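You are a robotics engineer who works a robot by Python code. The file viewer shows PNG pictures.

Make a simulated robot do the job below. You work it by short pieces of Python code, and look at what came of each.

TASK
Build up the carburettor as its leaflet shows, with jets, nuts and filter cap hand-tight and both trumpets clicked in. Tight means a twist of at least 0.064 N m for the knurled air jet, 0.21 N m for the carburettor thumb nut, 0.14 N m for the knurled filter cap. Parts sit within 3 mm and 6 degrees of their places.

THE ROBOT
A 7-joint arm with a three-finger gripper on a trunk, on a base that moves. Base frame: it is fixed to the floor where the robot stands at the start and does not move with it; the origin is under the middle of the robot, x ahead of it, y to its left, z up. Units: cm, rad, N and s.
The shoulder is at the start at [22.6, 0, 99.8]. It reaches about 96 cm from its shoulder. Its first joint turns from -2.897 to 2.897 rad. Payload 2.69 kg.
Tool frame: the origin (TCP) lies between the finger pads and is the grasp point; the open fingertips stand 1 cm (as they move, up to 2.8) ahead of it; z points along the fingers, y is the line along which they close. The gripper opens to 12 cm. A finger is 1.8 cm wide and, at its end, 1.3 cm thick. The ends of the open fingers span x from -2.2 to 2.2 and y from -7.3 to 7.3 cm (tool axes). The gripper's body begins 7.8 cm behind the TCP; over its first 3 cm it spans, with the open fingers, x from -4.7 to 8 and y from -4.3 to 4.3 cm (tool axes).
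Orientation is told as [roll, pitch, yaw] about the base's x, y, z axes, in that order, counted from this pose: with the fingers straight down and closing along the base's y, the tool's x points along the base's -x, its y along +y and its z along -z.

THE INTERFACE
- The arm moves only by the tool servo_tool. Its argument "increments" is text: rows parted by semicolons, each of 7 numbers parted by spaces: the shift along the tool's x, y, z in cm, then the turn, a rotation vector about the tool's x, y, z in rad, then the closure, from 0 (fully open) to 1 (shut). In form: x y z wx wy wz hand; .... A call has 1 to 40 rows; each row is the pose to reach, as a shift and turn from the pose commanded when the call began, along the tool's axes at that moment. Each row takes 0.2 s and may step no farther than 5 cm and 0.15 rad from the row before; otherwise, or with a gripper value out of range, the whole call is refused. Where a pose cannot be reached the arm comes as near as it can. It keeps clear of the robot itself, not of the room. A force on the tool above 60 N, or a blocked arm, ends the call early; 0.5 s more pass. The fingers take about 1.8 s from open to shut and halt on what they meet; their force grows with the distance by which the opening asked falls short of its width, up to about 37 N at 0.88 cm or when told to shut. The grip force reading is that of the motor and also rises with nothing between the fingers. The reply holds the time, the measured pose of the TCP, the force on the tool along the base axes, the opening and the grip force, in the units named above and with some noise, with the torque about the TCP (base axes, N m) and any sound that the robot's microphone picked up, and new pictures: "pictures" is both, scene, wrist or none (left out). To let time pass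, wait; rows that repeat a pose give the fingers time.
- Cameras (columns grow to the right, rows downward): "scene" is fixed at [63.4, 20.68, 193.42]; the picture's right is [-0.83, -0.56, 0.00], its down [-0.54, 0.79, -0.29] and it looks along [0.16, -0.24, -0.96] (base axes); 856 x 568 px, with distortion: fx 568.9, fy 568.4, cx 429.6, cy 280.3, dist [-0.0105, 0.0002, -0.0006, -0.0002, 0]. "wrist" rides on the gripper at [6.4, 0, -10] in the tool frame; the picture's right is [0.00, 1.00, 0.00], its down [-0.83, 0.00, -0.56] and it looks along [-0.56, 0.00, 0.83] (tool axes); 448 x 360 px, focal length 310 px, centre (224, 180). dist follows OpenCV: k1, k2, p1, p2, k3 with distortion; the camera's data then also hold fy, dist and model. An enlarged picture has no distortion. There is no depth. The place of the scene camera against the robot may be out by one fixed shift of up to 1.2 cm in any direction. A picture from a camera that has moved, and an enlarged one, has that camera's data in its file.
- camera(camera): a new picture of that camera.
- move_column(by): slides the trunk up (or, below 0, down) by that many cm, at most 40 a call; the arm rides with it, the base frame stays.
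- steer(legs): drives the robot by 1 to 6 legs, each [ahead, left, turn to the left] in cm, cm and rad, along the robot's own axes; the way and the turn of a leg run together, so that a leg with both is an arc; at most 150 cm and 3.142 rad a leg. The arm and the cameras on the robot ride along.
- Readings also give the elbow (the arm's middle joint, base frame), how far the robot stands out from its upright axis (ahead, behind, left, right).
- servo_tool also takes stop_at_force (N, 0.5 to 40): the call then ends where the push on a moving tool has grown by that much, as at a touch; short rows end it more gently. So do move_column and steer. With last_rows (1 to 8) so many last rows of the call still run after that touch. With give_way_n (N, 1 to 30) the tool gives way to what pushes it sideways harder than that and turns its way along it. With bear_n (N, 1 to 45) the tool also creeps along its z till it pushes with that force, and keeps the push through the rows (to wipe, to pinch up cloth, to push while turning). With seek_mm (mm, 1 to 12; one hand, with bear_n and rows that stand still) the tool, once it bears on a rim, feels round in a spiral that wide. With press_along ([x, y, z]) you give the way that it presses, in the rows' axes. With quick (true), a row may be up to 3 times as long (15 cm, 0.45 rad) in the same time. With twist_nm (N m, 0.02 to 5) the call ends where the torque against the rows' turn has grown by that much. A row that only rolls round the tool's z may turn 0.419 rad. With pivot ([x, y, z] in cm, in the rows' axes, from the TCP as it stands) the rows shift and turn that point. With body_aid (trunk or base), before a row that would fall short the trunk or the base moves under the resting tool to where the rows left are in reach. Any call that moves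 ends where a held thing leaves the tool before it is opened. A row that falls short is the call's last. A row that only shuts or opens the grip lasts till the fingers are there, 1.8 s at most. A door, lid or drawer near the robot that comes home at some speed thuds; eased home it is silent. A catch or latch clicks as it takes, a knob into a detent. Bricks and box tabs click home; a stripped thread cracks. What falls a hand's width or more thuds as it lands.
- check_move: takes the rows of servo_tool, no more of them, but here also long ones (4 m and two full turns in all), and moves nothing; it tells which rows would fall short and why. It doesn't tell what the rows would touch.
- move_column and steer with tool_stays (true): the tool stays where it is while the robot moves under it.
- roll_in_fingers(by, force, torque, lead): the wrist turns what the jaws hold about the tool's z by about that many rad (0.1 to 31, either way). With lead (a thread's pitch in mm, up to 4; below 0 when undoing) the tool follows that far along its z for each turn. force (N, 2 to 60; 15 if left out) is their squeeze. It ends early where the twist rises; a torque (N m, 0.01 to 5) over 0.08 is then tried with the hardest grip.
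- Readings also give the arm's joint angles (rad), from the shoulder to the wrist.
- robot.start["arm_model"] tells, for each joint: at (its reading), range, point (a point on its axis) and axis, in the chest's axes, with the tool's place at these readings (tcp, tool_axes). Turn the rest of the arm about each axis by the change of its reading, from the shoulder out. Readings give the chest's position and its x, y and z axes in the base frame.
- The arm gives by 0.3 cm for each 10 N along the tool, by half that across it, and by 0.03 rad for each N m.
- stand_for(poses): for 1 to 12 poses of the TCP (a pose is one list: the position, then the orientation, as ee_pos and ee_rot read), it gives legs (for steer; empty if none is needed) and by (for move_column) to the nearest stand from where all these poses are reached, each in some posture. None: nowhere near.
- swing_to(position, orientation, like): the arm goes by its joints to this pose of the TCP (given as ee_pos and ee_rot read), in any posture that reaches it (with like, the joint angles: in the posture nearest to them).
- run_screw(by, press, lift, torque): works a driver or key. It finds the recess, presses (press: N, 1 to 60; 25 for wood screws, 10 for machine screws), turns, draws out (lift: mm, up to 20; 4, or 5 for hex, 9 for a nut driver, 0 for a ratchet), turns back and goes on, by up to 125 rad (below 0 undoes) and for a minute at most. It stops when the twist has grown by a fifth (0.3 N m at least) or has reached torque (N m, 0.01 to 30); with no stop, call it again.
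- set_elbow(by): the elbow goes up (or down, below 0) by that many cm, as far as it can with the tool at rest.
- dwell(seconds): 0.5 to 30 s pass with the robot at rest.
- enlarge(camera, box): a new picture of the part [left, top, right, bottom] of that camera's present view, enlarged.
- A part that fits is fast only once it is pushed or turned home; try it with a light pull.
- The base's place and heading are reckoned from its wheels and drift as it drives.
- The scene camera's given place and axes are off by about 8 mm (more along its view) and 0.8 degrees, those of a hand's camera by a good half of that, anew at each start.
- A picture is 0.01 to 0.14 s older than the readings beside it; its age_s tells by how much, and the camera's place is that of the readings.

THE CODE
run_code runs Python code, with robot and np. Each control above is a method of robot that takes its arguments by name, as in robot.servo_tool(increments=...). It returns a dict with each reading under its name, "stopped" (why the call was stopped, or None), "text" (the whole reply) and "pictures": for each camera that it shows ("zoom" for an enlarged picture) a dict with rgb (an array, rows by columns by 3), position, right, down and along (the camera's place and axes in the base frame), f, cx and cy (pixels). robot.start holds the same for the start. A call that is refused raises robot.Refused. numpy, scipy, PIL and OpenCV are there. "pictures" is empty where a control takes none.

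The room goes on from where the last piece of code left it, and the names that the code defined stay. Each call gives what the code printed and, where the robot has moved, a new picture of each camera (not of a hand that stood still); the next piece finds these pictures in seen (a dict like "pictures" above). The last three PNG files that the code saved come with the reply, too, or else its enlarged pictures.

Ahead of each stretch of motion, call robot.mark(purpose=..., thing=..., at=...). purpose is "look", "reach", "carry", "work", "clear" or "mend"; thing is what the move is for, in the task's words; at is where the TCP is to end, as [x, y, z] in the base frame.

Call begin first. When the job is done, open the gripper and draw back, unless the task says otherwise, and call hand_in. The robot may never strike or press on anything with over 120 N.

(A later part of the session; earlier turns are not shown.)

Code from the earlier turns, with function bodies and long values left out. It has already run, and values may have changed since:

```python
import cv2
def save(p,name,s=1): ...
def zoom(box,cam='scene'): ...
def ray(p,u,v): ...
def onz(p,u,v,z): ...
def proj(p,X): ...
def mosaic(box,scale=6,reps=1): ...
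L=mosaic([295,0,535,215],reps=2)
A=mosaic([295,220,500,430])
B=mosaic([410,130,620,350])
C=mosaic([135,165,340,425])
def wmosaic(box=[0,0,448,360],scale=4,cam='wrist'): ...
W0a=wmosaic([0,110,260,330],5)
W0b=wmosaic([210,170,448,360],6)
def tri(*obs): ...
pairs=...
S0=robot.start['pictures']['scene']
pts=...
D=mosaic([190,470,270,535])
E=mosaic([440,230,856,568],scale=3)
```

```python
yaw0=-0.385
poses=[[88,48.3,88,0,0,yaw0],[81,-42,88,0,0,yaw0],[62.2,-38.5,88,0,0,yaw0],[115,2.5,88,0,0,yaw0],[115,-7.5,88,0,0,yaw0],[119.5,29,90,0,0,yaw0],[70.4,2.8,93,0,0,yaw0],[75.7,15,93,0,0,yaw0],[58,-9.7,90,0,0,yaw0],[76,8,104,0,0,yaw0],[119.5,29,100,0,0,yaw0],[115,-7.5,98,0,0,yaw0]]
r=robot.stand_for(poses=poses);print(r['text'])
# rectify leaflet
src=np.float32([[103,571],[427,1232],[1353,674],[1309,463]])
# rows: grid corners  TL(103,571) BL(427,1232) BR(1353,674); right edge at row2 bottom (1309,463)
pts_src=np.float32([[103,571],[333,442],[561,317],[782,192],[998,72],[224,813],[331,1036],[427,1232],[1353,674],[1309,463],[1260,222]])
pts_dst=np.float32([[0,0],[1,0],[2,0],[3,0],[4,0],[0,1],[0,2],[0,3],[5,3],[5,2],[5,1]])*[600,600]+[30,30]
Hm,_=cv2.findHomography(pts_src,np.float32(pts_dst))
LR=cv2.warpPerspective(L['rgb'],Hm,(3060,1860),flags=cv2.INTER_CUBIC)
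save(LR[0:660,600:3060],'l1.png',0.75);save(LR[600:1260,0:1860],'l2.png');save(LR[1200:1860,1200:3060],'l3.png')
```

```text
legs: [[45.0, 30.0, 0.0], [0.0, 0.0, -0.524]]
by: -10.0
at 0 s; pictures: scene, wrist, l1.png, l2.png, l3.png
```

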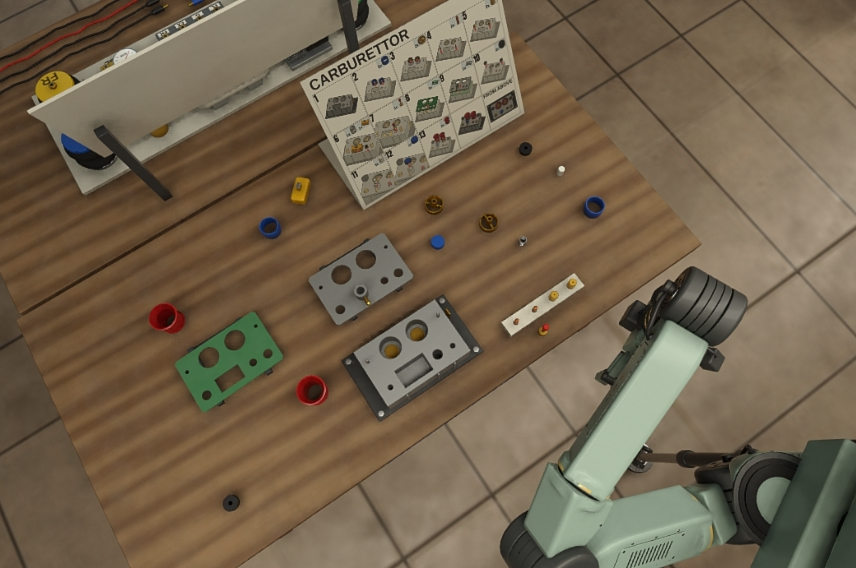

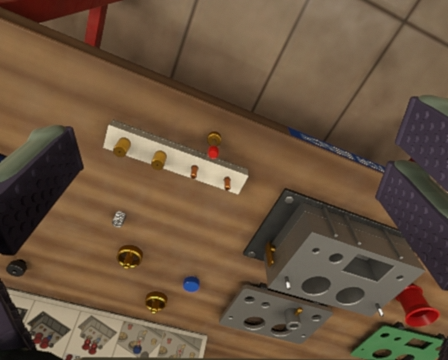

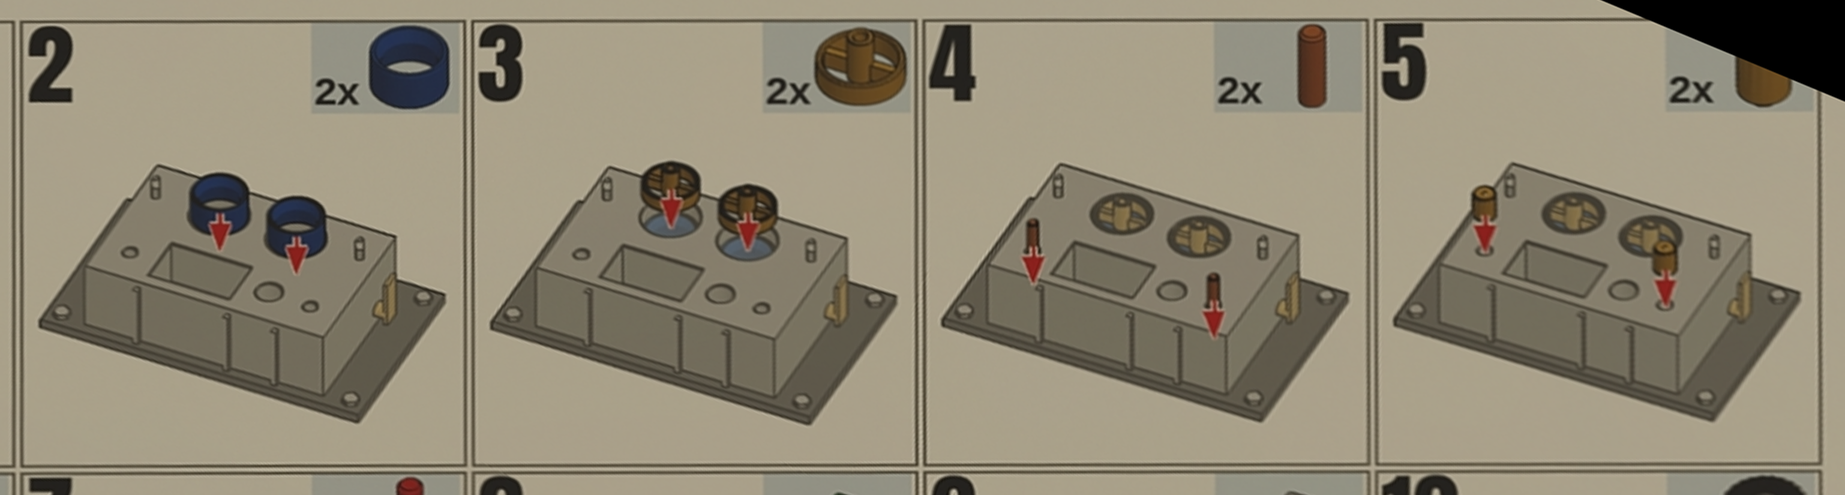

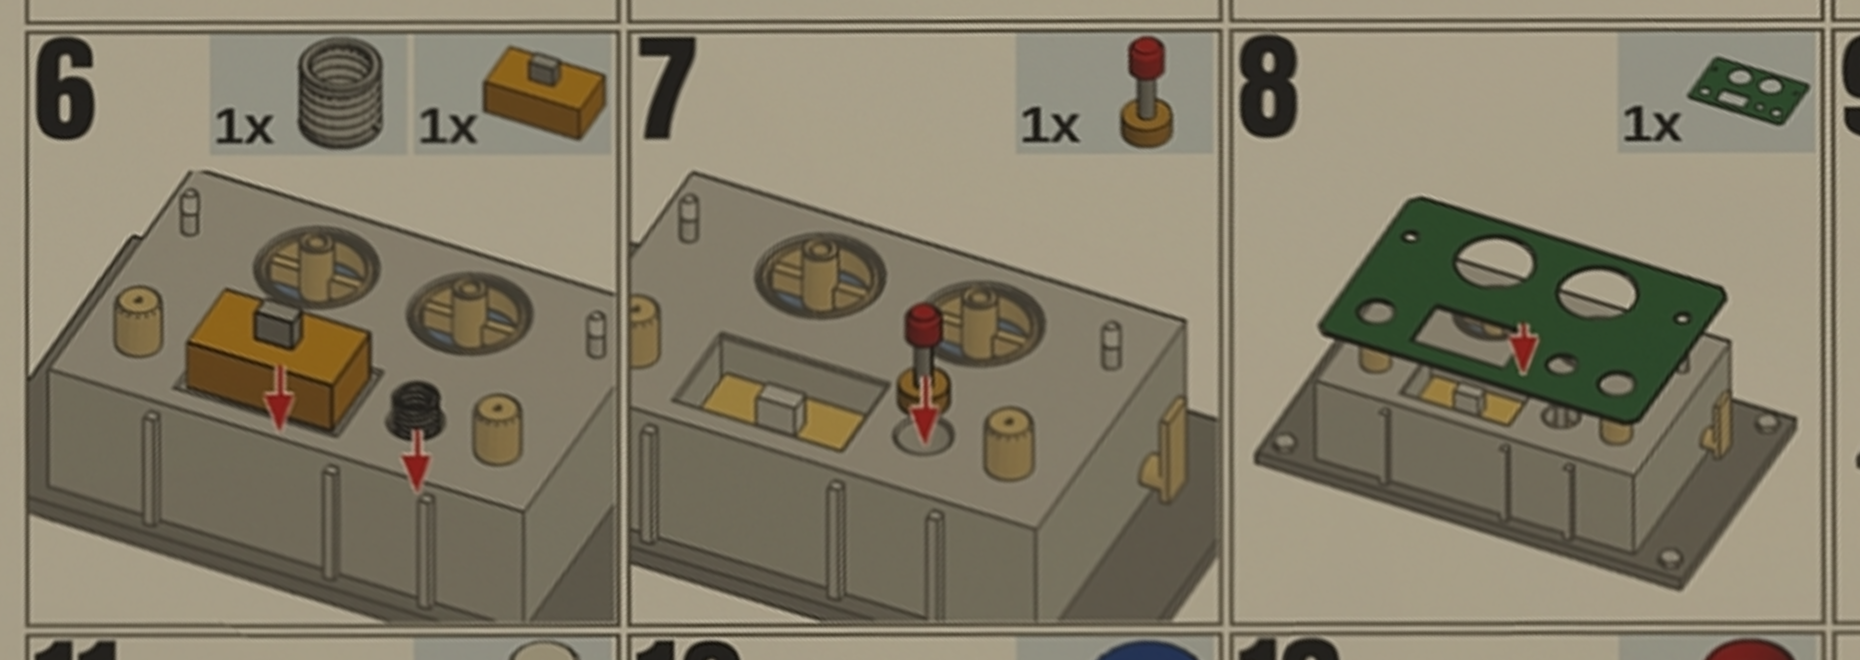

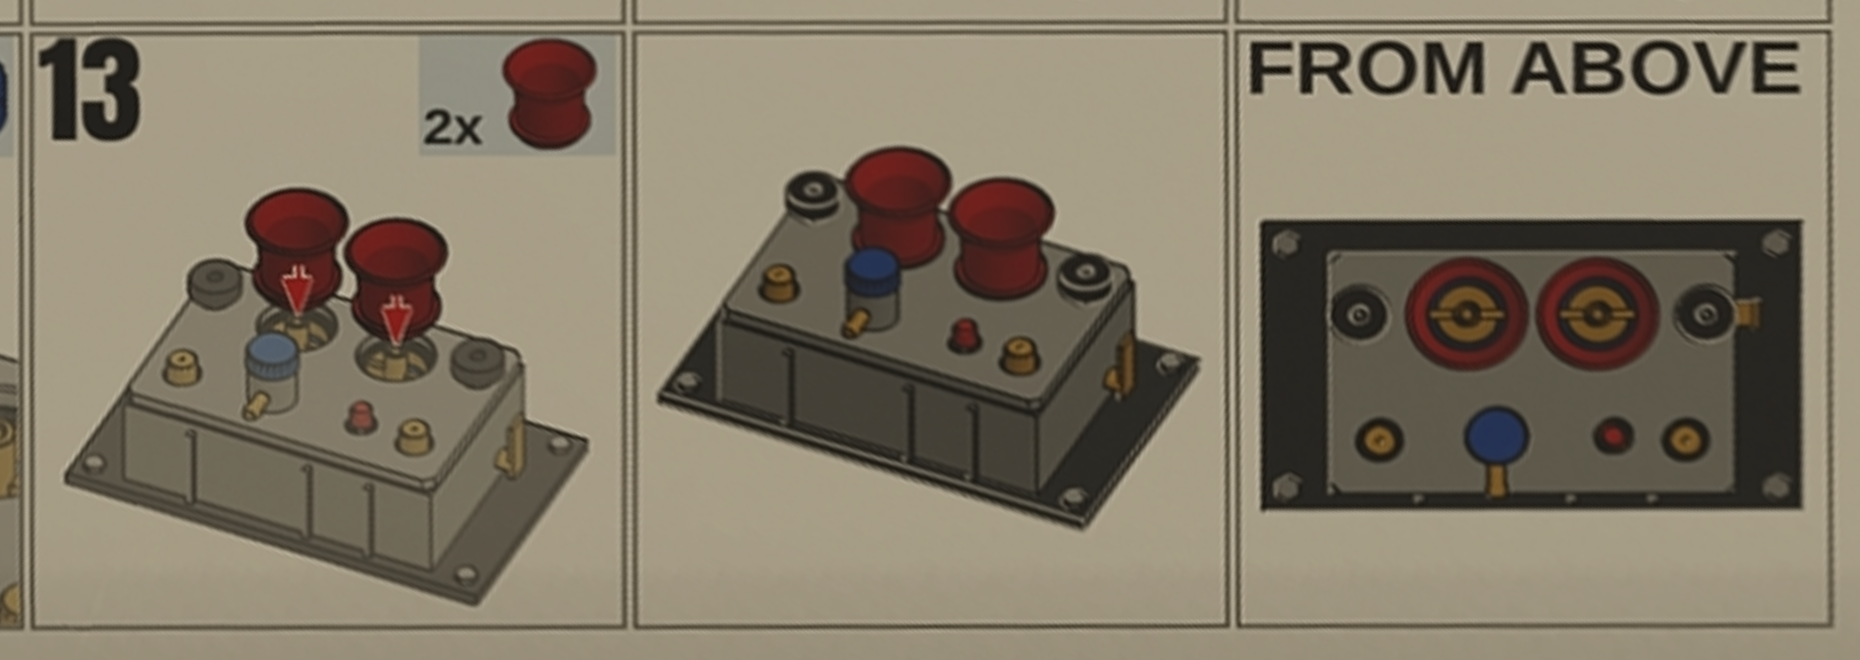

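```python
from scipy.spatial.transform import Rotation as Rot
from scipy.optimize import least_squares
AM=robot.start['arm_model']
q0=np.array(AM['at']);PT=np.array(AM['point']);AX=np.array(AM['axis']);AX/=np.linalg.norm(AX,axis=1)[:,None];RNG=np.array(AM['range'])
T0=np.array(AM['tcp']);R0=np.array(AM['tool_axes']).T
RD=np.diag([-1.,1,-1])
def Rrpy(rpy): return Rot.from_euler('xyz',rpy).as_matrix()@RD
def rpyR(R): return Rot.from_matrix(R@RD).as_euler('xyz')
def fk(q):
    R=np.eye(3);t=np.zeros(3);P=[]
    for i in range(7):
        P.append(R@PT[i]+t)
        Ri=Rot.from_rotvec(AX[i]*(q[i]-q0[i])).as_matrix()
        ti=PT[i]-Ri@PT[i]
        t=R@ti+t;R=R@Ri
    return R@T0+t,R@R0,np.array(P)
def ik(p,R,qs):
    def f(q):
        t,Rq,_=fk(q)
        return np.r_[(t-p),30*Rot.from_matrix(Rq@R.T).as_rotvec(),0.02*(q-qs)]
    s=least_squares(f,np.clip(qs,RNG[:,0]+.03,RNG[:,1]-.03),bounds=(RNG[:,0]+.02,RNG[:,1]-.02))
    return s.x,np.linalg.norm(s.fun[:6])
th=-0.385;U=np.array([np.cos(th),np.sin(th),0]);V=np.array([-np.sin(th),np.cos(th),0])
names=['nut2','nut1','vent1','vent2','float','tr2','jetR','jetL','plung','overbody','tr2up','floatup']
for bu,bv in[(20,33),(22,35),(18,35)]:
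  for cz in (99.8,103.3):
    print('base',bu,bv,cz)
    ch=U*(bu+12.94)+V*bv+[0,0,cz];Rb=Rot.from_euler('z',th).as_matrix()
    for n,ps in zip(names,poses):
        q,e=ik(Rb.T@(np.array(ps[:3])-ch),Rb.T@Rrpy(ps[3:]),q0)
        print('  ',n,round(e,2),q,fk(q)[2][3])
```

```text
base 20 33 99.8
   nut2 8.09 [-1.96  1.48  1.19  1.95  1.57  1.99  2.98] [-0.46 34.58 -1.79]
   nut1 0.0 [0.14 1.72 1.46 1.14 1.48 1.73 1.85] [44.72 -8.37  5.71]
   vent1 0.0 [0.18 1.74 1.44 1.6  1.39 1.7  1.33] [44.17 -9.88  6.59]
   vent2 0.0 [-0.75  1.7   1.44  1.1   1.51  1.75  2.78] [38.38 21.82  5.15]
   float 0.0 [-0.52  1.71  1.46  0.93  1.52  1.74  2.72] [42.68 14.52  5.44]
   tr2 6.72 [-1.14  1.72  1.42  1.15  1.57  1.7   2.98] [27.94 30.87  5.78]
   jetR 0.46 [-0.97  1.52  0.86  2.55  0.97  1.99  1.45] [32.66 28.19  0.63]
   jetL 0.0 [-1.55  1.52  0.9   2.52  1.02  1.99  2.08] [13.36 36.01  0.49]
   plung 0.0 [-0.48  1.97  1.14  2.53  1.    1.47  1.03] [40.39 12.22 15.34]
   overbody 0.0 [-1.29  1.81  0.74  2.26  0.8   1.99  1.9 ] [21.84 32.38 10.94]
   tr2up 8.09 [-1.11  1.8   1.28  1.08  1.57  1.85  2.98] [28.54 29.68  9.14]
   floatup 0.0 [-0.42  1.86  1.43  0.71  1.49  1.88  2.82] [42.88 10.74 10.58]
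base 20 33 103.3
   nut2 8.15 [-2.01  1.57  1.35  1.99  1.57  1.8   2.98] [-2.16 34.06  0.62]
   nut1 0.0 [0.13 1.67 1.49 1.17 1.51 1.69 1.84] [45.07 -7.98  3.88]
   vent1 0.0 [0.18 1.68 1.47 1.63 1.45 1.66 1.32] [44.55 -9.76  4.44]
   vent2 0.0 [-0.77  1.66  1.47  1.14  1.54  1.7   2.76] [38.23 22.35  3.45]
   float 0.0 [-0.53  1.67  1.49  0.97  1.54  1.69  2.7 ] [42.62 15.18  3.7 ]
   tr2 6.4 [-1.15  1.69  1.48  1.17  1.57  1.64  2.98] [27.82 31.12  4.72]
   jetR 2.11 [-0.97  1.47  0.97  2.55  1.07  1.99  1.48] [32.73 28.08 -1.74]
   jetL 0.74 [-1.56  1.45  0.99  2.55  1.12  1.99  2.1 ] [13.24 35.95 -2.32]
   plung 0.82 [-0.21  1.39  1.1   2.55  1.25  1.99  0.78] [45.55  4.46 -4.94]
   overbody 0.0 [-1.27  1.71  0.78  2.34  0.87  1.99  1.86] [22.93 32.92  7.6 ]
   tr2up 7.53 [-1.12  1.77  1.32  1.11  1.57  1.8   2.98] [28.31 30.17  7.91]
   floatup 0.0 [-0.46  1.8   1.43  0.81  1.49  1.83  2.77] [42.8  12.48  8.76]
base 22 35 99.8
   nut2 7.26 [-2.01  1.48  1.19  2.02  1.53  1.99  2.98] [-2.4  33.93 -1.88]
   nut1 0.0 [0.18 1.72 1.46 1.15 1.48 1.73 1.8 ] [44.35 -9.76  5.74]
   vent1 0.0 [0.25 1.74 1.44 1.57 1.4  1.7  1.3 ] [ 43.45 -12.07   6.63]
   vent2 0.0 [-0.8   1.69  1.42  1.24  1.5   1.75  2.68] [37.46 23.02  4.93]
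   float 0.0 [-0.56  1.71  1.45  1.07  1.51  1.74  2.62] [42.04 15.93  5.3 ]
   tr2 4.99 [-1.17  1.7   1.38  1.21  1.57  1.75  2.98] [27.16 31.41  5.21]
   jetR 1.44 [-0.85  1.54  0.84  2.55  0.92  1.99  1.32] [35.7  25.43  1.11]
   jetL 0.94 [-1.51  1.53  0.85  2.55  0.95  1.99  1.98] [14.8  35.84  0.86]
   plung 0.0 [-0.38  2.03  1.16  2.51  0.99  1.42  0.96] [40.63  8.88 17.06]
   overbody 0.0 [-1.23  1.8   0.69  2.3   0.75  1.99  1.77] [23.69 31.69 10.82]
   tr2up 6.26 [-1.13  1.78  1.23  1.13  1.57  1.91  2.98] [28.08 30.12  8.64]
   floatup 0.0 [-0.48  1.85  1.39  0.89  1.46  1.88  2.69] [42.16 12.9  10.4 ]
base 22 35 103.3
   nut2 7.41 [-2.05  1.5   1.3   2.05  1.57  1.88  2.98] [-3.45 33.55 -1.52]
   nut1 0.0 [0.17 1.67 1.49 1.18 1.51 1.69 1.79] [44.71 -9.39  3.91]
   vent1 0.0 [0.24 1.69 1.47 1.6  1.45 1.66 1.29] [ 43.84 -11.98   4.47]
   vent2 0.0 [-0.81  1.65  1.46  1.27  1.53  1.7   2.67] [37.31 23.49  3.28]
   float 0.0 [-0.57  1.66  1.47  1.1   1.53  1.7   2.6 ] [42.   16.49  3.57]
   tr2 4.7 [-1.18  1.67  1.45  1.23  1.57  1.69  2.98] [26.93 31.69  4.17]
   jetR 3.16 [-0.86  1.48  0.95  2.55  1.03  1.99  1.35] [35.81 25.31 -1.29]
   jetL 2.62 [-1.51  1.47  0.96  2.55  1.05  1.99  2.02] [14.94 35.8  -1.52]
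   plung 0.35 [-0.19  1.57  1.17  2.55  1.23  1.79  0.75] [45.97  3.55  1.29]
   overbody 0.0 [-1.2   1.71  0.74  2.39  0.81  1.99  1.73] [24.92 32.09  7.47]
   tr2up 5.73 [-1.14  1.75  1.28  1.16  1.57  1.86  2.98] [27.74 30.65  7.35]
   floatup 0.0 [-0.52  1.8   1.4   0.97  1.48  1.83  2.66] [42.12 14.25  8.58]
base 18 35 99.8
   nut2 6.46 [-1.92  1.48  1.19  1.95  1.56  1.99  2.98] [ 0.85 34.94 -2.  ]
   nut1 0.0 [0.24 1.72 1.48 0.95 1.5  1.73 1.94] [ 43.74 -11.72   5.71]
   vent1 0.0 [0.23 1.73 1.45 1.48 1.42 1.71 1.4 ] [ 43.66 -11.65   6.31]
   vent2 0.0 [-0.66  1.71  1.45  1.    1.52  1.75  2.8 ] [40.19 19.2   5.32]
   float 0.0 [-0.4   1.72  1.48  0.76  1.53  1.74  2.77] [44.1  10.7   5.59]
   tr2 6.31 [-1.08  1.72  1.43  1.11  1.57  1.7   2.98] [29.78 29.72  5.83]
   jetR 0.0 [-1.    1.67  0.96  2.5   1.01  1.83  1.53] [31.72 28.39  5.54]
   jetL 0.0 [-1.44  1.53  0.92  2.49  1.05  1.99  2.  ] [17.47 35.39  0.58]
   plung 0.0 [-0.42  1.94  1.19  2.46  1.05  1.51  1.05] [41.58 10.64 14.06]
   overbody 0.0 [-1.19  1.81  0.78  2.22  0.85  1.99  1.85] [25.11 30.95 11.04]
   tr2up 7.72 [-1.05  1.81  1.29  1.03  1.57  1.85  2.98] [30.23 28.48  9.36]
   floatup 0.0 [-0.24  1.87  1.48  0.43  1.52  1.88  2.93] [44.18  4.87 10.78]
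base 18 35 103.3
   nut2 6.57 [-1.96  1.53  1.33  1.98  1.57  1.84  2.98] [-0.66 34.56 -0.49]
   nut1 0.0 [0.22 1.67 1.5  0.99 1.53 1.69 1.93] [ 44.16 -11.24   3.9 ]
   vent1 0.0 [0.23 1.68 1.48 1.51 1.47 1.67 1.39] [ 44.03 -11.49   4.26]
   vent2 0.0 [-0.68  1.66  1.48  1.03  1.54  1.7   2.78] [40.06 19.8   3.59]
   float 0.0 [-0.42  1.67  1.5   0.81  1.55  1.69  2.75] [44.07 11.54  3.83]
   tr2 5.99 [-1.09  1.69  1.48  1.12  1.57  1.65  2.98] [29.68 29.99  4.69]
   jetR 0.38 [-0.9   1.45  1.    2.55  1.14  1.99  1.44] [34.59 26.41 -2.47]
   jetL 0.0 [-1.45  1.45  1.    2.54  1.16  1.99  2.  ] [17.13 35.36 -2.62]
   plung 0.0 [-0.39  1.84  1.28  2.5   1.18  1.52  1.  ] [43.13  9.88 10.65]
   overbody 0.0 [-1.17  1.72  0.82  2.3   0.91  1.99  1.81] [26.17 31.42  7.71]
   tr2up 7.14 [-1.06  1.77  1.34  1.06  1.57  1.8   2.98] [30.06 28.99  8.08]
   floatup 0.0 [-0.33  1.81  1.47  0.6   1.52  1.83  2.85] [44.15  7.9   8.93]
at 0 s; pictures: none, as the robot has not moved
```

```python
np.set_printoptions(precision=4,suppress=True,linewidth=150)
for i in range(4):
    r=robot.camera(camera='wrist');p=r['pictures']['wrist']
    print(r.keys(),p['position'],p['right'],p['along'],p['age_s'])
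print(r['text'])
r=robot.check_move(increments='0 0 1 0 0 0 0');print(r)
import inspect
print([m for m in dir(robot) if not m.startswith('_')])
```

```text
dict_keys(['stopped', 'text', 'taken', 'pictures']) [ 42.7   -8.87 117.38] [-0.0057  1.     -0.0003] [ 0.5557  0.0029 -0.8314] 0.045
dict_keys(['stopped', 'text', 'taken', 'pictures']) [ 42.7   -8.87 117.38] [-0.0057  1.     -0.0003] [ 0.5557  0.0029 -0.8314] 0.045
dict_keys(['stopped', 'text', 'taken', 'pictures']) [ 42.7   -8.87 117.38] [-0.0057  1.     -0.0003] [ 0.5557  0.0029 -0.8314] 0.045
dict_keys(['stopped', 'text', 'taken', 'pictures']) [ 42.7   -8.87 117.38] [-0.0057  1.     -0.0003] [ 0.5557  0.0029 -0.8314] 0.045
taken
{'stopped': None, 'text': 'every row is in reach', 'every row is in reach': '', 'pictures': {}}
['Refused', 'start']
at 0 s; pictures: scene, wrist
```

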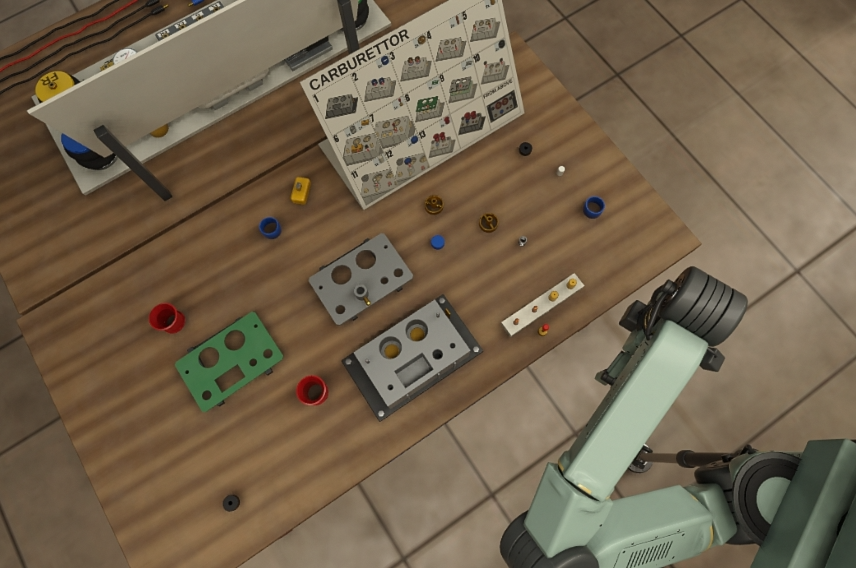

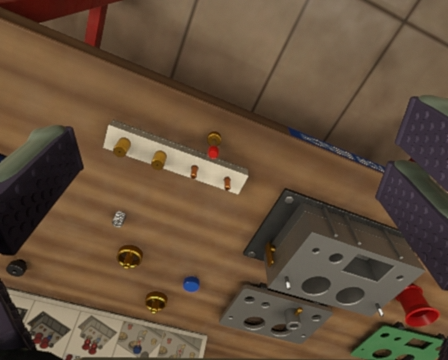

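```python
np.set_printoptions(precision=3,suppress=True,linewidth=150)
goal=17.5*U+35*V
d=goal[:2]-np.array([-0.39,-0.07])
Vm=np.array([[np.sin(th),-(1-np.cos(th))],[1-np.cos(th),np.sin(th)]])/th
al=np.linalg.solve(Vm,d);print(goal,al)
endtcp=goal+49.38*U-8.72*V+[0,0,107.4]
robot.mark(purpose='reach',thing='blue venturi sleeve',at=[float(x) for x in endtcp])
r=robot.steer(legs=[[float(al[0]),float(al[1]),th]])
print(r['text']);last=r
```

```text
[29.364 25.866  0.   ] [24.392 31.342]
time_s: 3.1
ee_pos: [71.83, -0.31, 107.49]
ee_rot: [0.001, 0.0, -0.384]
contact_force: [0.0, -0.6, -0.6]
ft_torque: [0.0, 0.01, -0.02]
gripper_width: 12.01
finger_force: 0.0
joint angles: [-0.85, 1.915, 0.782, 2.105, 0.812, 1.986, 1.574]
elbow: [81.54, 30.49, 114.33]
trunk travel left (down, up): [-57.5, 3.8]
robot x, y, heading: [29.68, 26.37, -0.381]
stands out: [55.1, 30.6, 30.6, 30.6]
chest position: [41.31, 21.39, 99.77]
chest axes: [[0.9273, -0.3743, 0.0003], [0.3743, 0.9273, 0.0004], [-0.0004, -0.0002, 1.0]]
at 3 s; pictures: scene, wrist
```

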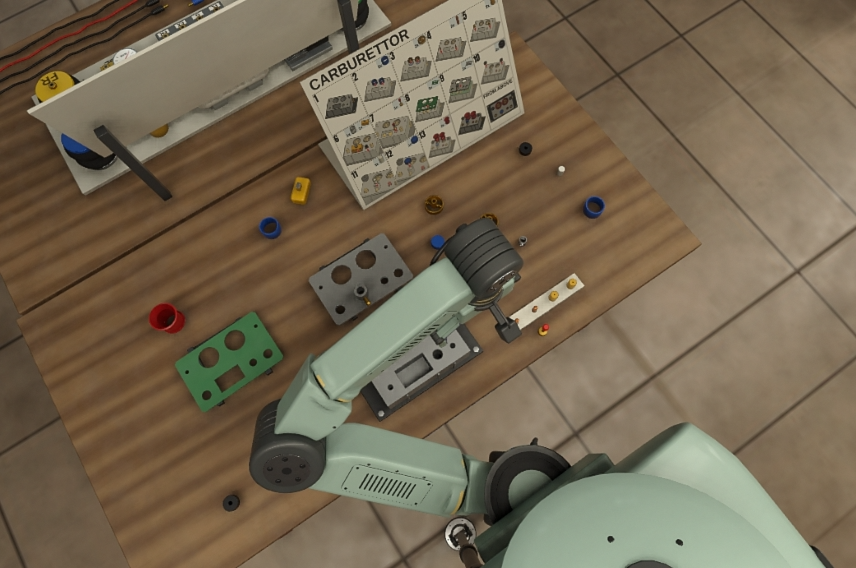

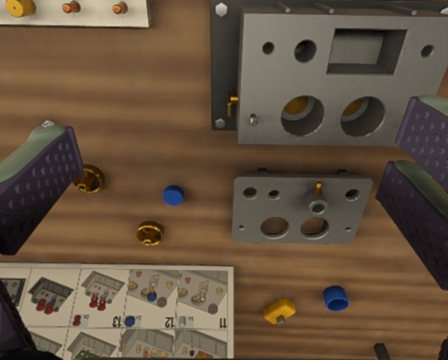

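```python
p=seen['wrist'];print({k:v for k,v in p.items() if k!='rgb'})
R1=dict(last)
W1a=wmosaic([200,0,448,250],5);save(W1a,'W1a.png')
W1b=wmosaic([0,0,240,260],5);save(W1b,'W1b.png')
W1c=wmosaic([0,250,448,360],4);save(W1c,'W1c.png')
def camtool(p,r):
    R=Rrpy(r['ee_rot']);t=np.array(r['ee_pos'])
    return R.T@(p['position']-t),R.T@p['right'],R.T@p['along']
print(camtool(p,last));print(camtool(robot.start['pictures']['wrist'],robot.start))
```

```text
{'position': array([ 65.83,   2.2 , 117.38]), 'right': array([0.371, 0.929, 0.   ]), 'down': array([ 0.772, -0.308,  0.556]), 'along': array([ 0.517, -0.206, -0.831]), 'f': 309.6, 'cx': 224.0, 'cy': 180.0, 'age_s': 0.023}
(array([ 6.503,  0.089, -9.89 ]), array([0.004, 1.   , 0.001]), array([-0.556,  0.001,  0.831]))
(array([ 6.29 , -0.093, -9.97 ]), array([0.008, 1.   , 0.   ]), array([-0.556,  0.004,  0.831]))
at 3 s; pictures: W1a.png, W1b.png, W1c.png
```

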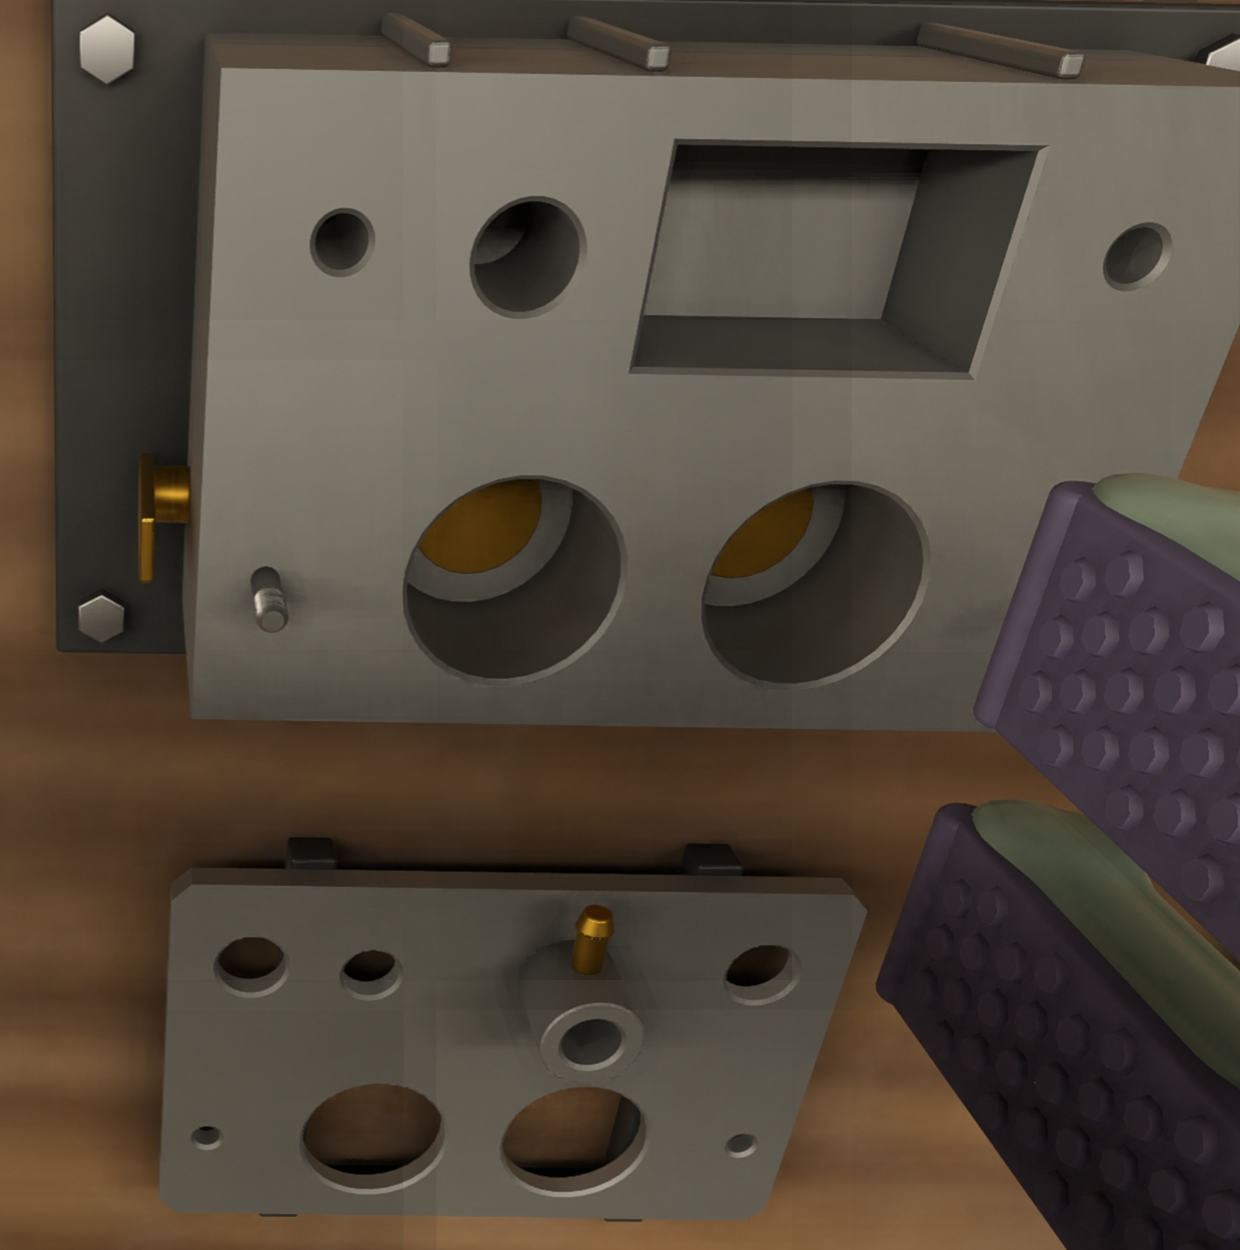

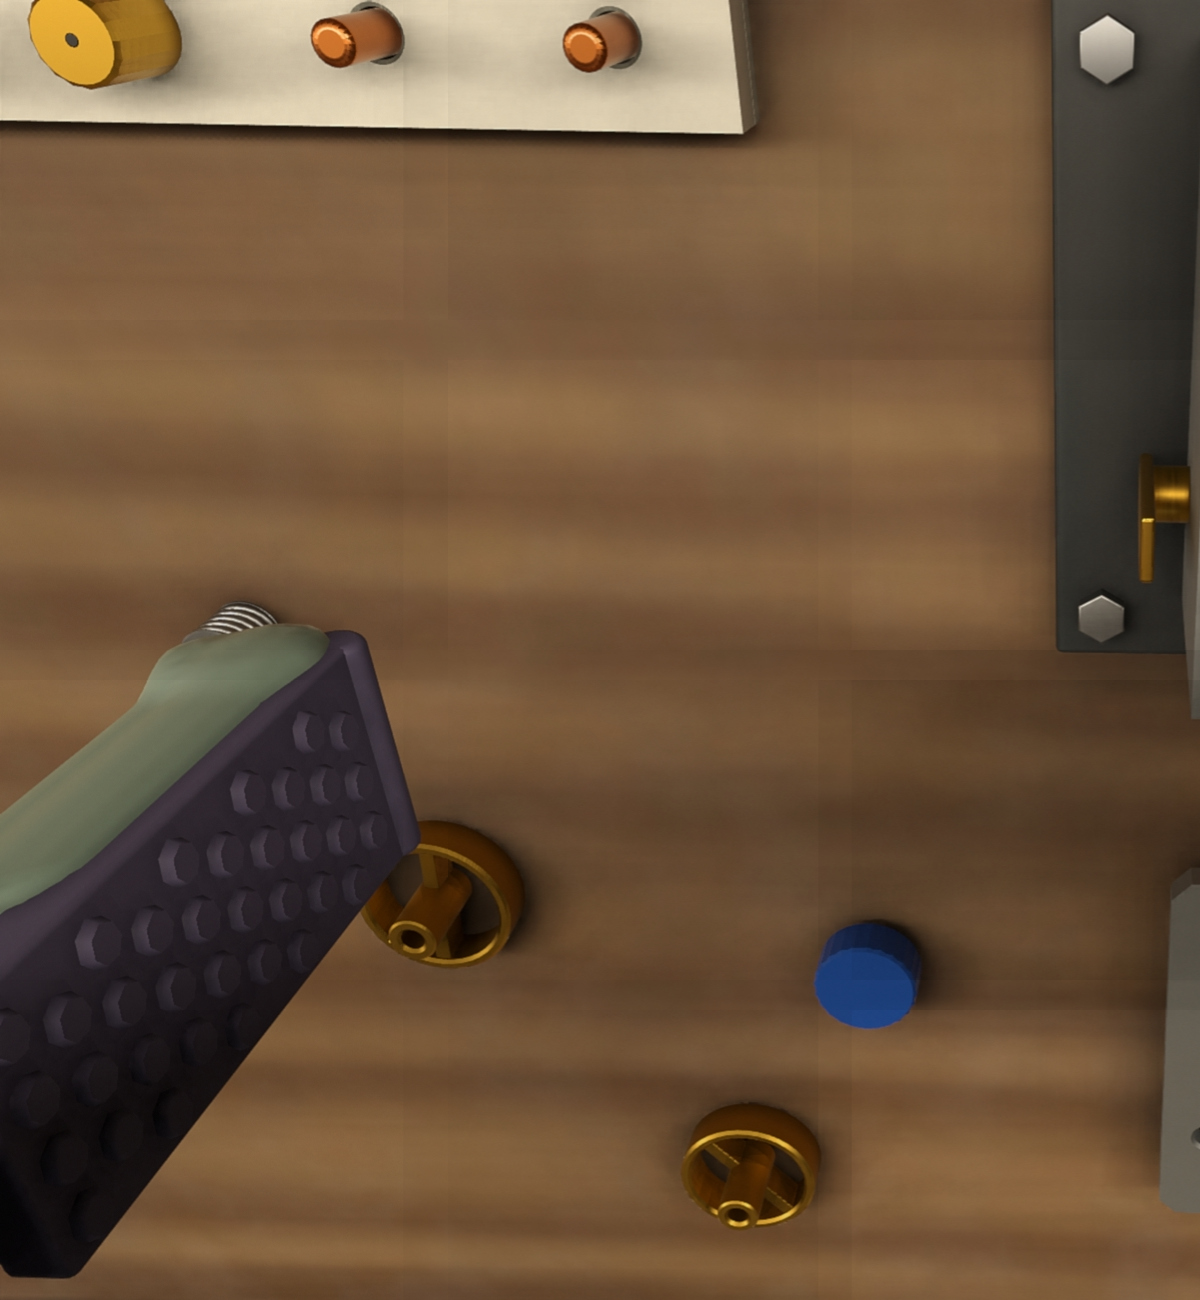

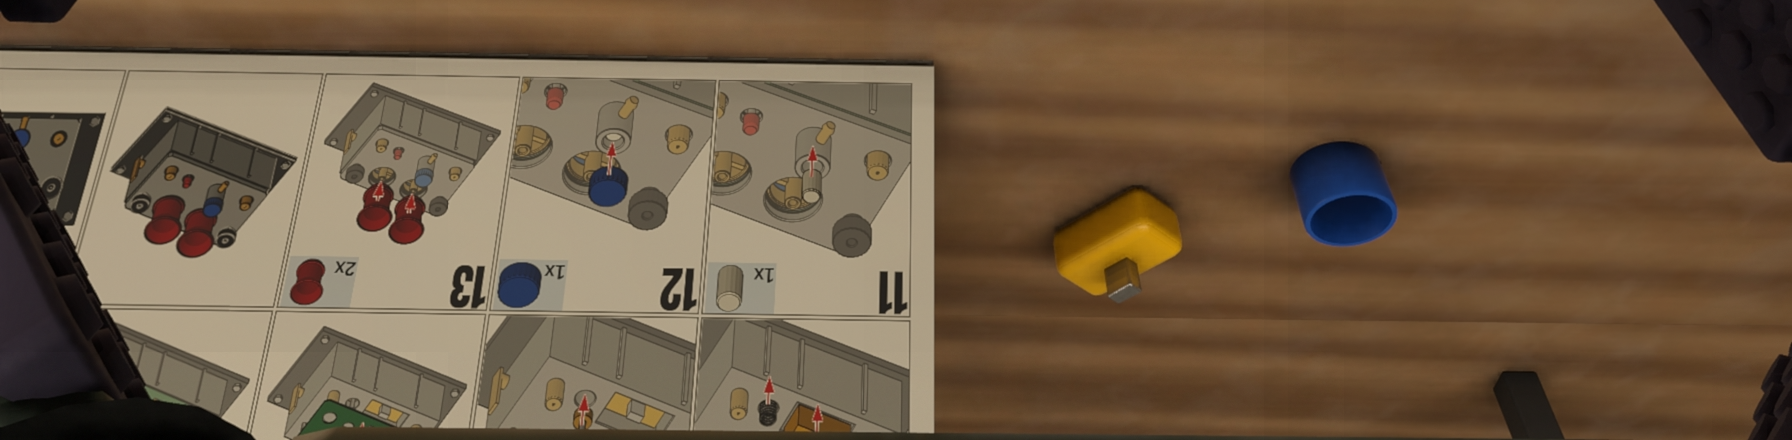

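```python
def Tcam(p):
    R=np.stack([p['right'],p['down'],p['along']],1);u,_,vt=np.linalg.svd(R);return np.array(p['position'],float),u@vt
# observations: name -> list of (view,(u,v))
OBS={k:list(v) for k,v in pairs.items() if k not in('plung',)}
def add(view,d):
    for k,uv in d.items(): OBS.setdefault(k,[]).append((view,uv))
add(W1a,{'c_nr':(221,68),'c_fr':(192,718),'jetR':(342.5,242),'jetL':(1137.5,256.5),'pump':(528,258),'boreR':(514,585),'boreL':(814,590),'studR':(272,621),'boltNR':(107,49),'boltFR':(101,618),
 'cov_jR':(251,967),'cov_p':(370.5,976),'cov_jL':(762,975),'cov_sR':(206,1138),'cov_sL':(741,1146),'cov_boss':(591,1042),
 'fc_nr':(675,139),'fc_nl':(1049,146),'fc_fl':(974,379),'fc_fr':(629,373),'rib1':(439,53),'rib2':(658,57),'rib3':(1072,65)})
add(A,{'fc_nr':(832,897),'fc_nl':(662,1011),'fc_fl':(593,908),'fc_fr':(764,794),'rib1':(960,859),'rib2':(861,925),'rib3':(675,1052)})
add(W0b,{'fc_nr':(888,502),'fc_nl':(1115,576),'fc_fl':(1007,677),'fc_fr':(786,608),'rib1':(756,393),'rib2':(897,441),'rib3':(1148,527)})
add(W1b,{'jet2':(72,40),'tube1':(331,44),'tube2':(583,47),'aux1':(413,938),'aux2':(737,1214),'cap':(866,987),'rack_d':(743,133)})
add(W1c,{'vent2':(1350,221),'float':(1125,292)});add(C,{'vent2':(802,365),'float':(978,121)})
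PLANES={'body':['c_fl','c_fr','c_nr','c_nl','jetR','jetL','pump','boreR','boreL','fc_nr','fc_nl','fc_fl','fc_fr'],'stud':['studR','studL'],'bolt':['boltNR','boltFR'],
 'cov':['cov_jR','cov_p','cov_jL','cov_sR','cov_sL'],'g':['g_jR','g_p','g_sR'],'jet':['jet1','jet2'],'tube':['tube1','tube2'],'aux':['aux1','aux2'],'rack':['rack_a','rack_b','rack_c','rack_d'],'rib':['rib1','rib2','rib3']}
for v in (A,B,C,D,L): v['id']='scene'
for v in (W0a,W0b): v['id']='pre'
CAL=np.zeros(15)
def truecam(p,cal=None):
    cal=CAL if cal is None else cal
    t,R=Tcam(p);i=p.get('id','wrist')
    if i=='scene':
        return t+cal[0:3],R@Rot.from_rotvec(cal[3:6]).as_matrix()
    t=t+R@cal[6:9];R=R@Rot.from_rotvec(cal[9:12]).as_matrix()
    if i=='pre':
        Rz=Rot.from_euler('z',cal[14]).as_matrix();t=Rz@t+[cal[12],cal[13],0];R=Rz@R
    return t,R
def cor(p,cal=None):
    t,R=truecam(p,cal);q=dict(p);q.update(position=t,right=R[:,0],down=R[:,1],along=R[:,2]);return q
PRI=np.array([1,1,1.2,.015,.015,.015,.3,.3,.3,.006,.006,.006,.7,.7,.01])
def bundle(verbose=True,extra=None):
    global CAL,PTS
    ks=[k for k in OBS if len(OBS[k])>=2]
    X0=np.array([tri(*[(cor(v),uv) for v,uv in OBS[k]])[0] for k in ks])
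    views={id(v):v for k in ks for v,_ in OBS[k]}
    def res(x,detail=False):
        cal=x[:15];X=dict(zip(ks,x[15:].reshape(-1,3)));out=[cal/PRI];cams={i:truecam(v,cal) for i,v in views.items()};det=[]
        for k in ks:
            for v,uv in OBS[k]:
                t,R=cams[id(v)];c=R.T@(X[k]-t)
                e=np.array([c[0]/c[2]*v['f']+v['cx']-uv[0],c[1]/c[2]*v['f']+v['cy']-uv[1]])
                out.append(e/1.2);det.append((k,v.get('id','w'),e))
        for g in PLANES.values():
            z=np.array([X[k][2] for k in g if k in X]);out.append((z-z.mean())/0.01)
        if extra: out.append(extra(cal,X))
        return det if detail else np.concatenate(out)
    s=least_squares(res,np.r_[CAL,X0.ravel()],loss='soft_l1',x_scale='jac')
    CAL=s.x[:15];PTS=dict(zip(ks,s.x[15:].reshape(-1,3)))
    cov=np.linalg.inv(s.jac.T@s.jac)
    det=res(s.x,True)
    print('rms',np.sqrt(np.mean([e@e for _,_,e in det])),'bad',[(k,i,e.round(1)) for k,i,e in det if np.linalg.norm(e)>3])
    print('CAL',CAL);print('sd ',np.sqrt(np.diag(cov))[:15])
    if verbose:
        for k in ks: print(k,PTS[k])
bundle()
```

```text
rms 0.779483147090091 bad []
CAL [ 0.111  0.58  -0.306  0.01  -0.014  0.013 -0.018  0.039  0.003 -0.003 -0.    -0.003 -0.348  0.51  -0.001]
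sd  [0.374 0.503 1.101 0.003 0.003 0.006 0.29  0.294 0.295 0.001 0.004 0.005 0.371 0.25  0.001]
c_fl [86.795 14.789 89.145]
c_fr [79.902 -1.888 89.146]
c_nr [69.07   2.594 89.149]
c_nl [76.002 19.243 89.148]
jetR [72.305  3.632 89.145]
jetL [77.562 16.258 89.146]
pump [73.728  6.523 89.146]
boreR [79.482  4.902 89.146]
boreL [81.717 10.286 89.145]
studR [77.668  0.427 90.953]
studL [83.622 14.739 90.953]
boltNR [68.61   0.731 83.182]
boltFR [79.572 -3.838 83.18 ]
cov_jR [89.956 -3.714 84.105]
cov_p [91.387 -0.812 84.105]
cov_jL [95.234  8.937 84.104]
cov_sR [95.296 -6.911 84.105]
cov_sL [101.269   7.416  84.106]
cov_boss [93.4    4.013 86.835]
g_jR [102.031  23.852  83.469]
g_p [103.354  26.789  83.47 ]
g_sR [107.48   20.837  83.471]
tr1 [89.712 24.697 87.403]
jet1 [ 59.699 -20.466  85.944]
jet2 [ 61.441 -16.279  85.944]
tube1 [ 63.184 -12.105  85.745]
tube2 [64.899 -7.925 85.744]
spring [ 72.629 -23.712  83.742]
aux1 [ 80.672 -23.511  84.732]
aux2 [ 92.525 -20.621  84.733]
cap [ 87.056 -13.793  83.685]
nut1 [ 83.008 -42.239  84.013]
rack_a [ 60.296 -23.136  83.759]
rack_b [ 57.367 -21.912  83.759]
rack_c [64.303 -5.191 83.758]
rack_d [67.271 -6.434 83.759]
fc_nr [72.799  9.218 89.147]
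fc_nl [75.173 14.933 89.146]
fc_fl [78.679 13.487 89.146]
fc_fr [76.292  7.756 89.147]
rib1 [70.237  6.007 88.488]
rib2 [71.631  9.353 88.488]
rib3 [74.256 15.667 88.49 ]
vent2 [117.974   2.754  84.774]
float [118.016  -7.627  85.775]
at 3 s; pictures: none, as the robot has not moved
```

```python
LOG=[]  # (cam pose, readings)
def logpose(r,p):
    LOG.append((Tcam(p),np.array(r['ee_pos']),Rrpy(r['ee_rot']),r.get('joint angles')))
logpose(robot.start,robot.start['pictures']['wrist']);logpose(last,seen['wrist'])
def estX():
    global XT,XR
    XT=np.mean([Rc.T@(t-tc) for (tc,Rc),t,R,_ in LOG],0)   # tcp in given-camera frame
    XR=Rot.from_matrix([Rc.T@R for (tc,Rc),t,R,_ in LOG]).mean().as_matrix()
estX()
def toolpose(p):
    tc,Rc=Tcam(p);return tc+Rc@XT,Rc@XR
def intool(p):
    t,R=toolpose(p);c=cor(p);q=dict(c)
    q.update(position=R.T@(c['position']-t),right=R.T@c['right'],down=R.T@c['down'],along=R.T@c['along']);return q
def onax(p,uv,ax,val):
    o,d=ray(p,*uv);return o+d*(val-o[ax])/d[ax]
a=intool(W1a);b=intool(W1b);print(a['position'],a['right'],a['along'])
for uv in[(1058,485),(977,712),(942,808),(878,988)]: print('two',onax(a,uv,1,6.0))
for uv in[(362,636),(419,845),(80,1272)]: print('thumb',onax(b,uv,1,-6.0))
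# circle fitting by edges
from scipy.ndimage import map_coordinates,gaussian_filter
def edgepts(p,c,r,span=6,arcs=None,n=90,pol=0,R=np.eye(3),sig=1.0,chan=None,thr=1.0):
    im=p['rgb'].astype(float)
    im=gaussian_filter(im,(sig,sig,0))
    an=np.linspace(0,2*np.pi,n,endpoint=False)
    P=np.array(c)+r*np.stack([np.cos(an),np.sin(an),0*an],1)@R.T
    uv=proj(p,P);uc=proj(p,c)
    tg=np.roll(uv,-1,0)-np.roll(uv,1,0);nm=np.stack([tg[:,1],-tg[:,0]],1);nm/=np.linalg.norm(nm,axis=1)[:,None]
    nm*=np.sign(np.sum(nm*(uv-uc),1))[:,None]
    s=np.arange(-span,span+.01,.25);out=[]
    for q,m in zip(uv,nm):
        ia=np.degrees(np.arctan2(q[1]-uc[1],q[0]-uc[0]))%360
        if arcs and not any((ia-a0)%360<=(a1-a0) for a0,a1 in arcs): continue
        L_=q+s[:,None]*m
        if L_.min()<1 or L_[:,0].max()>im.shape[1]-2 or L_[:,1].max()>im.shape[0]-2: continue
        pr=np.stack([map_coordinates(im[...,k],[L_[:,1],L_[:,0]],order=1) for k in range(3)],1)
        g=np.gradient(pr,.25,axis=0)
        if chan is not None: sc=(g@np.array(chan))*(pol if pol else 1); sc=sc if pol else abs(sc)
        else: sc=np.linalg.norm(g,axis=1) if pol==0 else pol*g.sum(1)/1.732
        i=np.argmax(sc)
        if 0<i<len(s)-1 and sc[i]>thr: out.append(L_[i])
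    return np.array(out)
def circ_on_z(p,E,z,r=None):
    Q=np.array([onz(p,u,v,z) for u,v in E])[:,:2]
    c=Q.mean(0);r0=np.linalg.norm(Q-c,axis=1).mean()
    f=(lambda x:np.linalg.norm(Q-x[:2],axis=1)-(x[2] if r is None else r))
    s=least_squares(f,np.r_[c,r0],loss='soft_l1',f_scale=.005)
    return np.r_[s.x[:2],z],(s.x[2] if r is None else r),np.median(abs(s.fun))
def fitc(p,c,r,it=2,span=6,fixr=False,**kw):
    c=np.array(c,float)
    for i in range(it):
        E=edgepts(p,c,r,span=span if i==0 else min(span,3),**kw);c,r,e=circ_on_z(p,E,c[2],r if fixr else None)
    return c,r,e,E
def dist_on(p,uv1,uv2,z): p=cor(p);return np.linalg.norm(onz(p,*uv1,z)-onz(p,*uv2,z))
zb=PTS['jetR'][2]
for k,r0 in[('boreR',2.15),('boreL',2.15),('pump',1.0),('jetR',.56),('jetL',.56)]:
    for v in(A,W1a): print(k,fitc(cor(v),PTS[k],r0,span=4)[:3])
print('vent2',fitc(cor(C),PTS['vent2'],1.98)[:3],fitc(cor(W1c),PTS['vent2'],1.98)[:3])
c=onz(cor(B),1109,447,PTS['vent2'][2]);print('vent1',fitc(cor(B),c,1.98)[:3])
print('table: vent2 bottom',tri((cor(C),(818,392)),(cor(W1c),(1336,175))))
```

```text
[ 6.363 -0.02  -9.949] [0.008 1.    0.003] [-0.558  0.002  0.83 ]
two [ 3.077  6.    -0.203]
two [ 1.45   6.    -0.195]
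two [ 0.663  6.    -0.183]
two [-0.988  6.    -0.177]
thumb [ 1.214 -6.     1.35 ]
thumb [-0.701 -6.     1.303]
thumb [-0.475 -6.    -3.734]
boreR (array([79.439,  4.915, 89.146]), np.float64(2.1020634126772944), np.float64(0.017011630891788254))
boreR (array([79.473,  4.899, 89.146]), np.float64(2.152255162766364), np.float64(0.004756268907890382))
boreL (array([81.676, 10.282, 89.145]), np.float64(2.1025757050560543), np.float64(0.013374240570952045))
boreL (array([81.715, 10.283, 89.145]), np.float64(2.1530235892782392), np.float64(0.004681281773552648))
pump (array([73.745,  6.522, 89.146]), np.float64(1.0009188822658244), np.float64(0.0023768089306630547))
pump (array([73.727,  6.521, 89.146]), np.float64(0.9970032226065292), np.float64(0.00036347704992967245))
jetR (array([72.315,  3.612, 89.145]), np.float64(0.5470181381895669), np.float64(0.008002960189181119))
jetR (array([72.308,  3.632, 89.145]), np.float64(0.5567381401276895), np.float64(0.0008608812322544179))
jetL (array([77.549, 16.224, 89.146]), np.float64(0.5148736979191788), np.float64(0.015142048960456178))
jetL (array([77.555, 16.251, 89.146]), np.float64(0.5581529952462547), np.float64(0.0007189262663795937))
vent2 (array([117.988,   2.776,  84.774]), np.float64(1.972159308391488), np.float64(0.006400631086730391)) (array([118.012,   2.761,  84.774]), np.float64(1.84810613515851), np.float64(0.027353510334255704))
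vent1 (array([ 64.162, -38.11 ,  84.774]), np.float64(1.84703682275063), np.float64(0.0250529513206339))
table: vent2 bottom (array([118.058,   2.823,  82.409]), [0.05225307715102882, 0.0522530771510244])
at 3 s; pictures: none, as the robot has not moved
```

```python
PRI[6:9]=0.5
G=0.0
def now():
    p=robot.camera(camera='wrist')['pictures']['wrist'];return toolpose(p)
def yawof(R): return rpyR(R)[2]
def Ry(yaw): return Rrpy([0,0,yaw])
def plan(way,t0,R0_,g0,smooth=2,hold=0):
    # way: list of (pos, R or yaw, closure or None, cm per row)
    S=[np.r_[t0,0,0,0,g0]];Rp=R0_;rv=np.zeros(3)
    for w in way:
        pos,Rw,g=w[:3];v=w[3] if len(w)>3 else 4.0
        if Rw is None: Rw=Rp
        elif np.isscalar(Rw): Rw=Ry(Rw)
        rvn=Rot.from_matrix(R0_.T@Rw).as_rotvec()
        a=S[-1];b=np.r_[pos,rvn,a[6] if g is None else g]
        n=max(1,int(np.ceil(max(np.linalg.norm(b[:3]-a[:3])/v,np.linalg.norm(b[3:6]-a[3:6])/0.14))))
        S+=[a+(b-a)*(i+1)/n for i in range(n)];Rp=Rw
    S=np.array(S)
    for _ in range(smooth):
        S=np.vstack([S[:1],(S[1:]+S[:-1])/2,S[-1:]])
    S=S[1:]
    if hold: S=np.vstack([S]+[S[-1:]]*hold)
    rows=np.c_[(S[:,:3]-t0)@R0_,S[:,3:6],np.clip(S[:,6],0,1)]
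    return rows
def txt(rows): return '; '.join(' '.join('%.4f'%x for x in r) for r in rows)
def brief(r):
    return {k:r.get(k) for k in('stopped','time_s','contact_force','ft_torque','gripper_width','finger_force','joint angles','elbow')}
KNOWN=('time_s','ee_pos','ee_rot','contact_force','ft_torque','gripper_width','finger_force','joint angles','elbow','trunk travel','robot x','stands out','chest')
def after(r,show=True):
    global last
    last=r
    p=robot.camera(camera='wrist')['pictures']['wrist'];logpose(r,p)
    t,R=toolpose(p)
    if show:
        print('tcp',t,'rpy',rpyR(R),'F',r['contact_force'],'M',r['ft_torque'],'w',r['gripper_width'],'ff',r['finger_force'],'t',r['time_s'])
        print('   q',r['joint angles'],'elbow',r['elbow'],'trunk',r['trunk travel left (down, up)'],'stopped',r['stopped'])
        ex=[l for l in r['text'].split('\n') if not l.startswith(KNOWN)]
        if ex: print('   ',ex)
    return t,R
def go(way,smooth=2,hold=0,check=True,**kw):
    global G
    t0,R0_=now()
    rows=plan(way,t0,R0_,G,smooth,hold)
    assert len(rows)<=40,len(rows)
    if check:
        c=robot.check_move(increments=txt(rows))
        if 'every row is in reach' not in c['text']:
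            print('NOT MOVED:',c['text']);return None
    r=robot.servo_tool(increments=txt(rows),**kw);G=float(rows[-1][6])
    after(r);return r
def mark(purpose,thing,at): robot.mark(purpose=purpose,thing=thing,at=[round(float(x),2) for x in at])
v1=np.array([64.2,-38.15,84.8])
mark('reach','blue venturi sleeve',v1+[0,0,1.5])
t,R=now()
r=go([((t+v1)/2*[1,1,0]+[0,0,102],th-0.35,0.2),(v1+[0,0,8],th-0.7,0.45)])
```

```text
tcp [ 64.035 -38.14   92.957] rpy [-0.     0.002 -1.085] F [-0.5, -0.1, -0.5] M [0.02, -0.01, 0.01] w 6.68 ff 0.0 t 6.3
   q [0.227, 1.857, 1.478, 1.386, 1.302, 1.712, 2.197] elbow [77.03, -4.79, 110.46] trunk [-57.5, 3.8] stopped None
    ["joints allow a turn about the tool's z of: [0.698, -5.236]"]
at 6 s; pictures: scene, wrist
```

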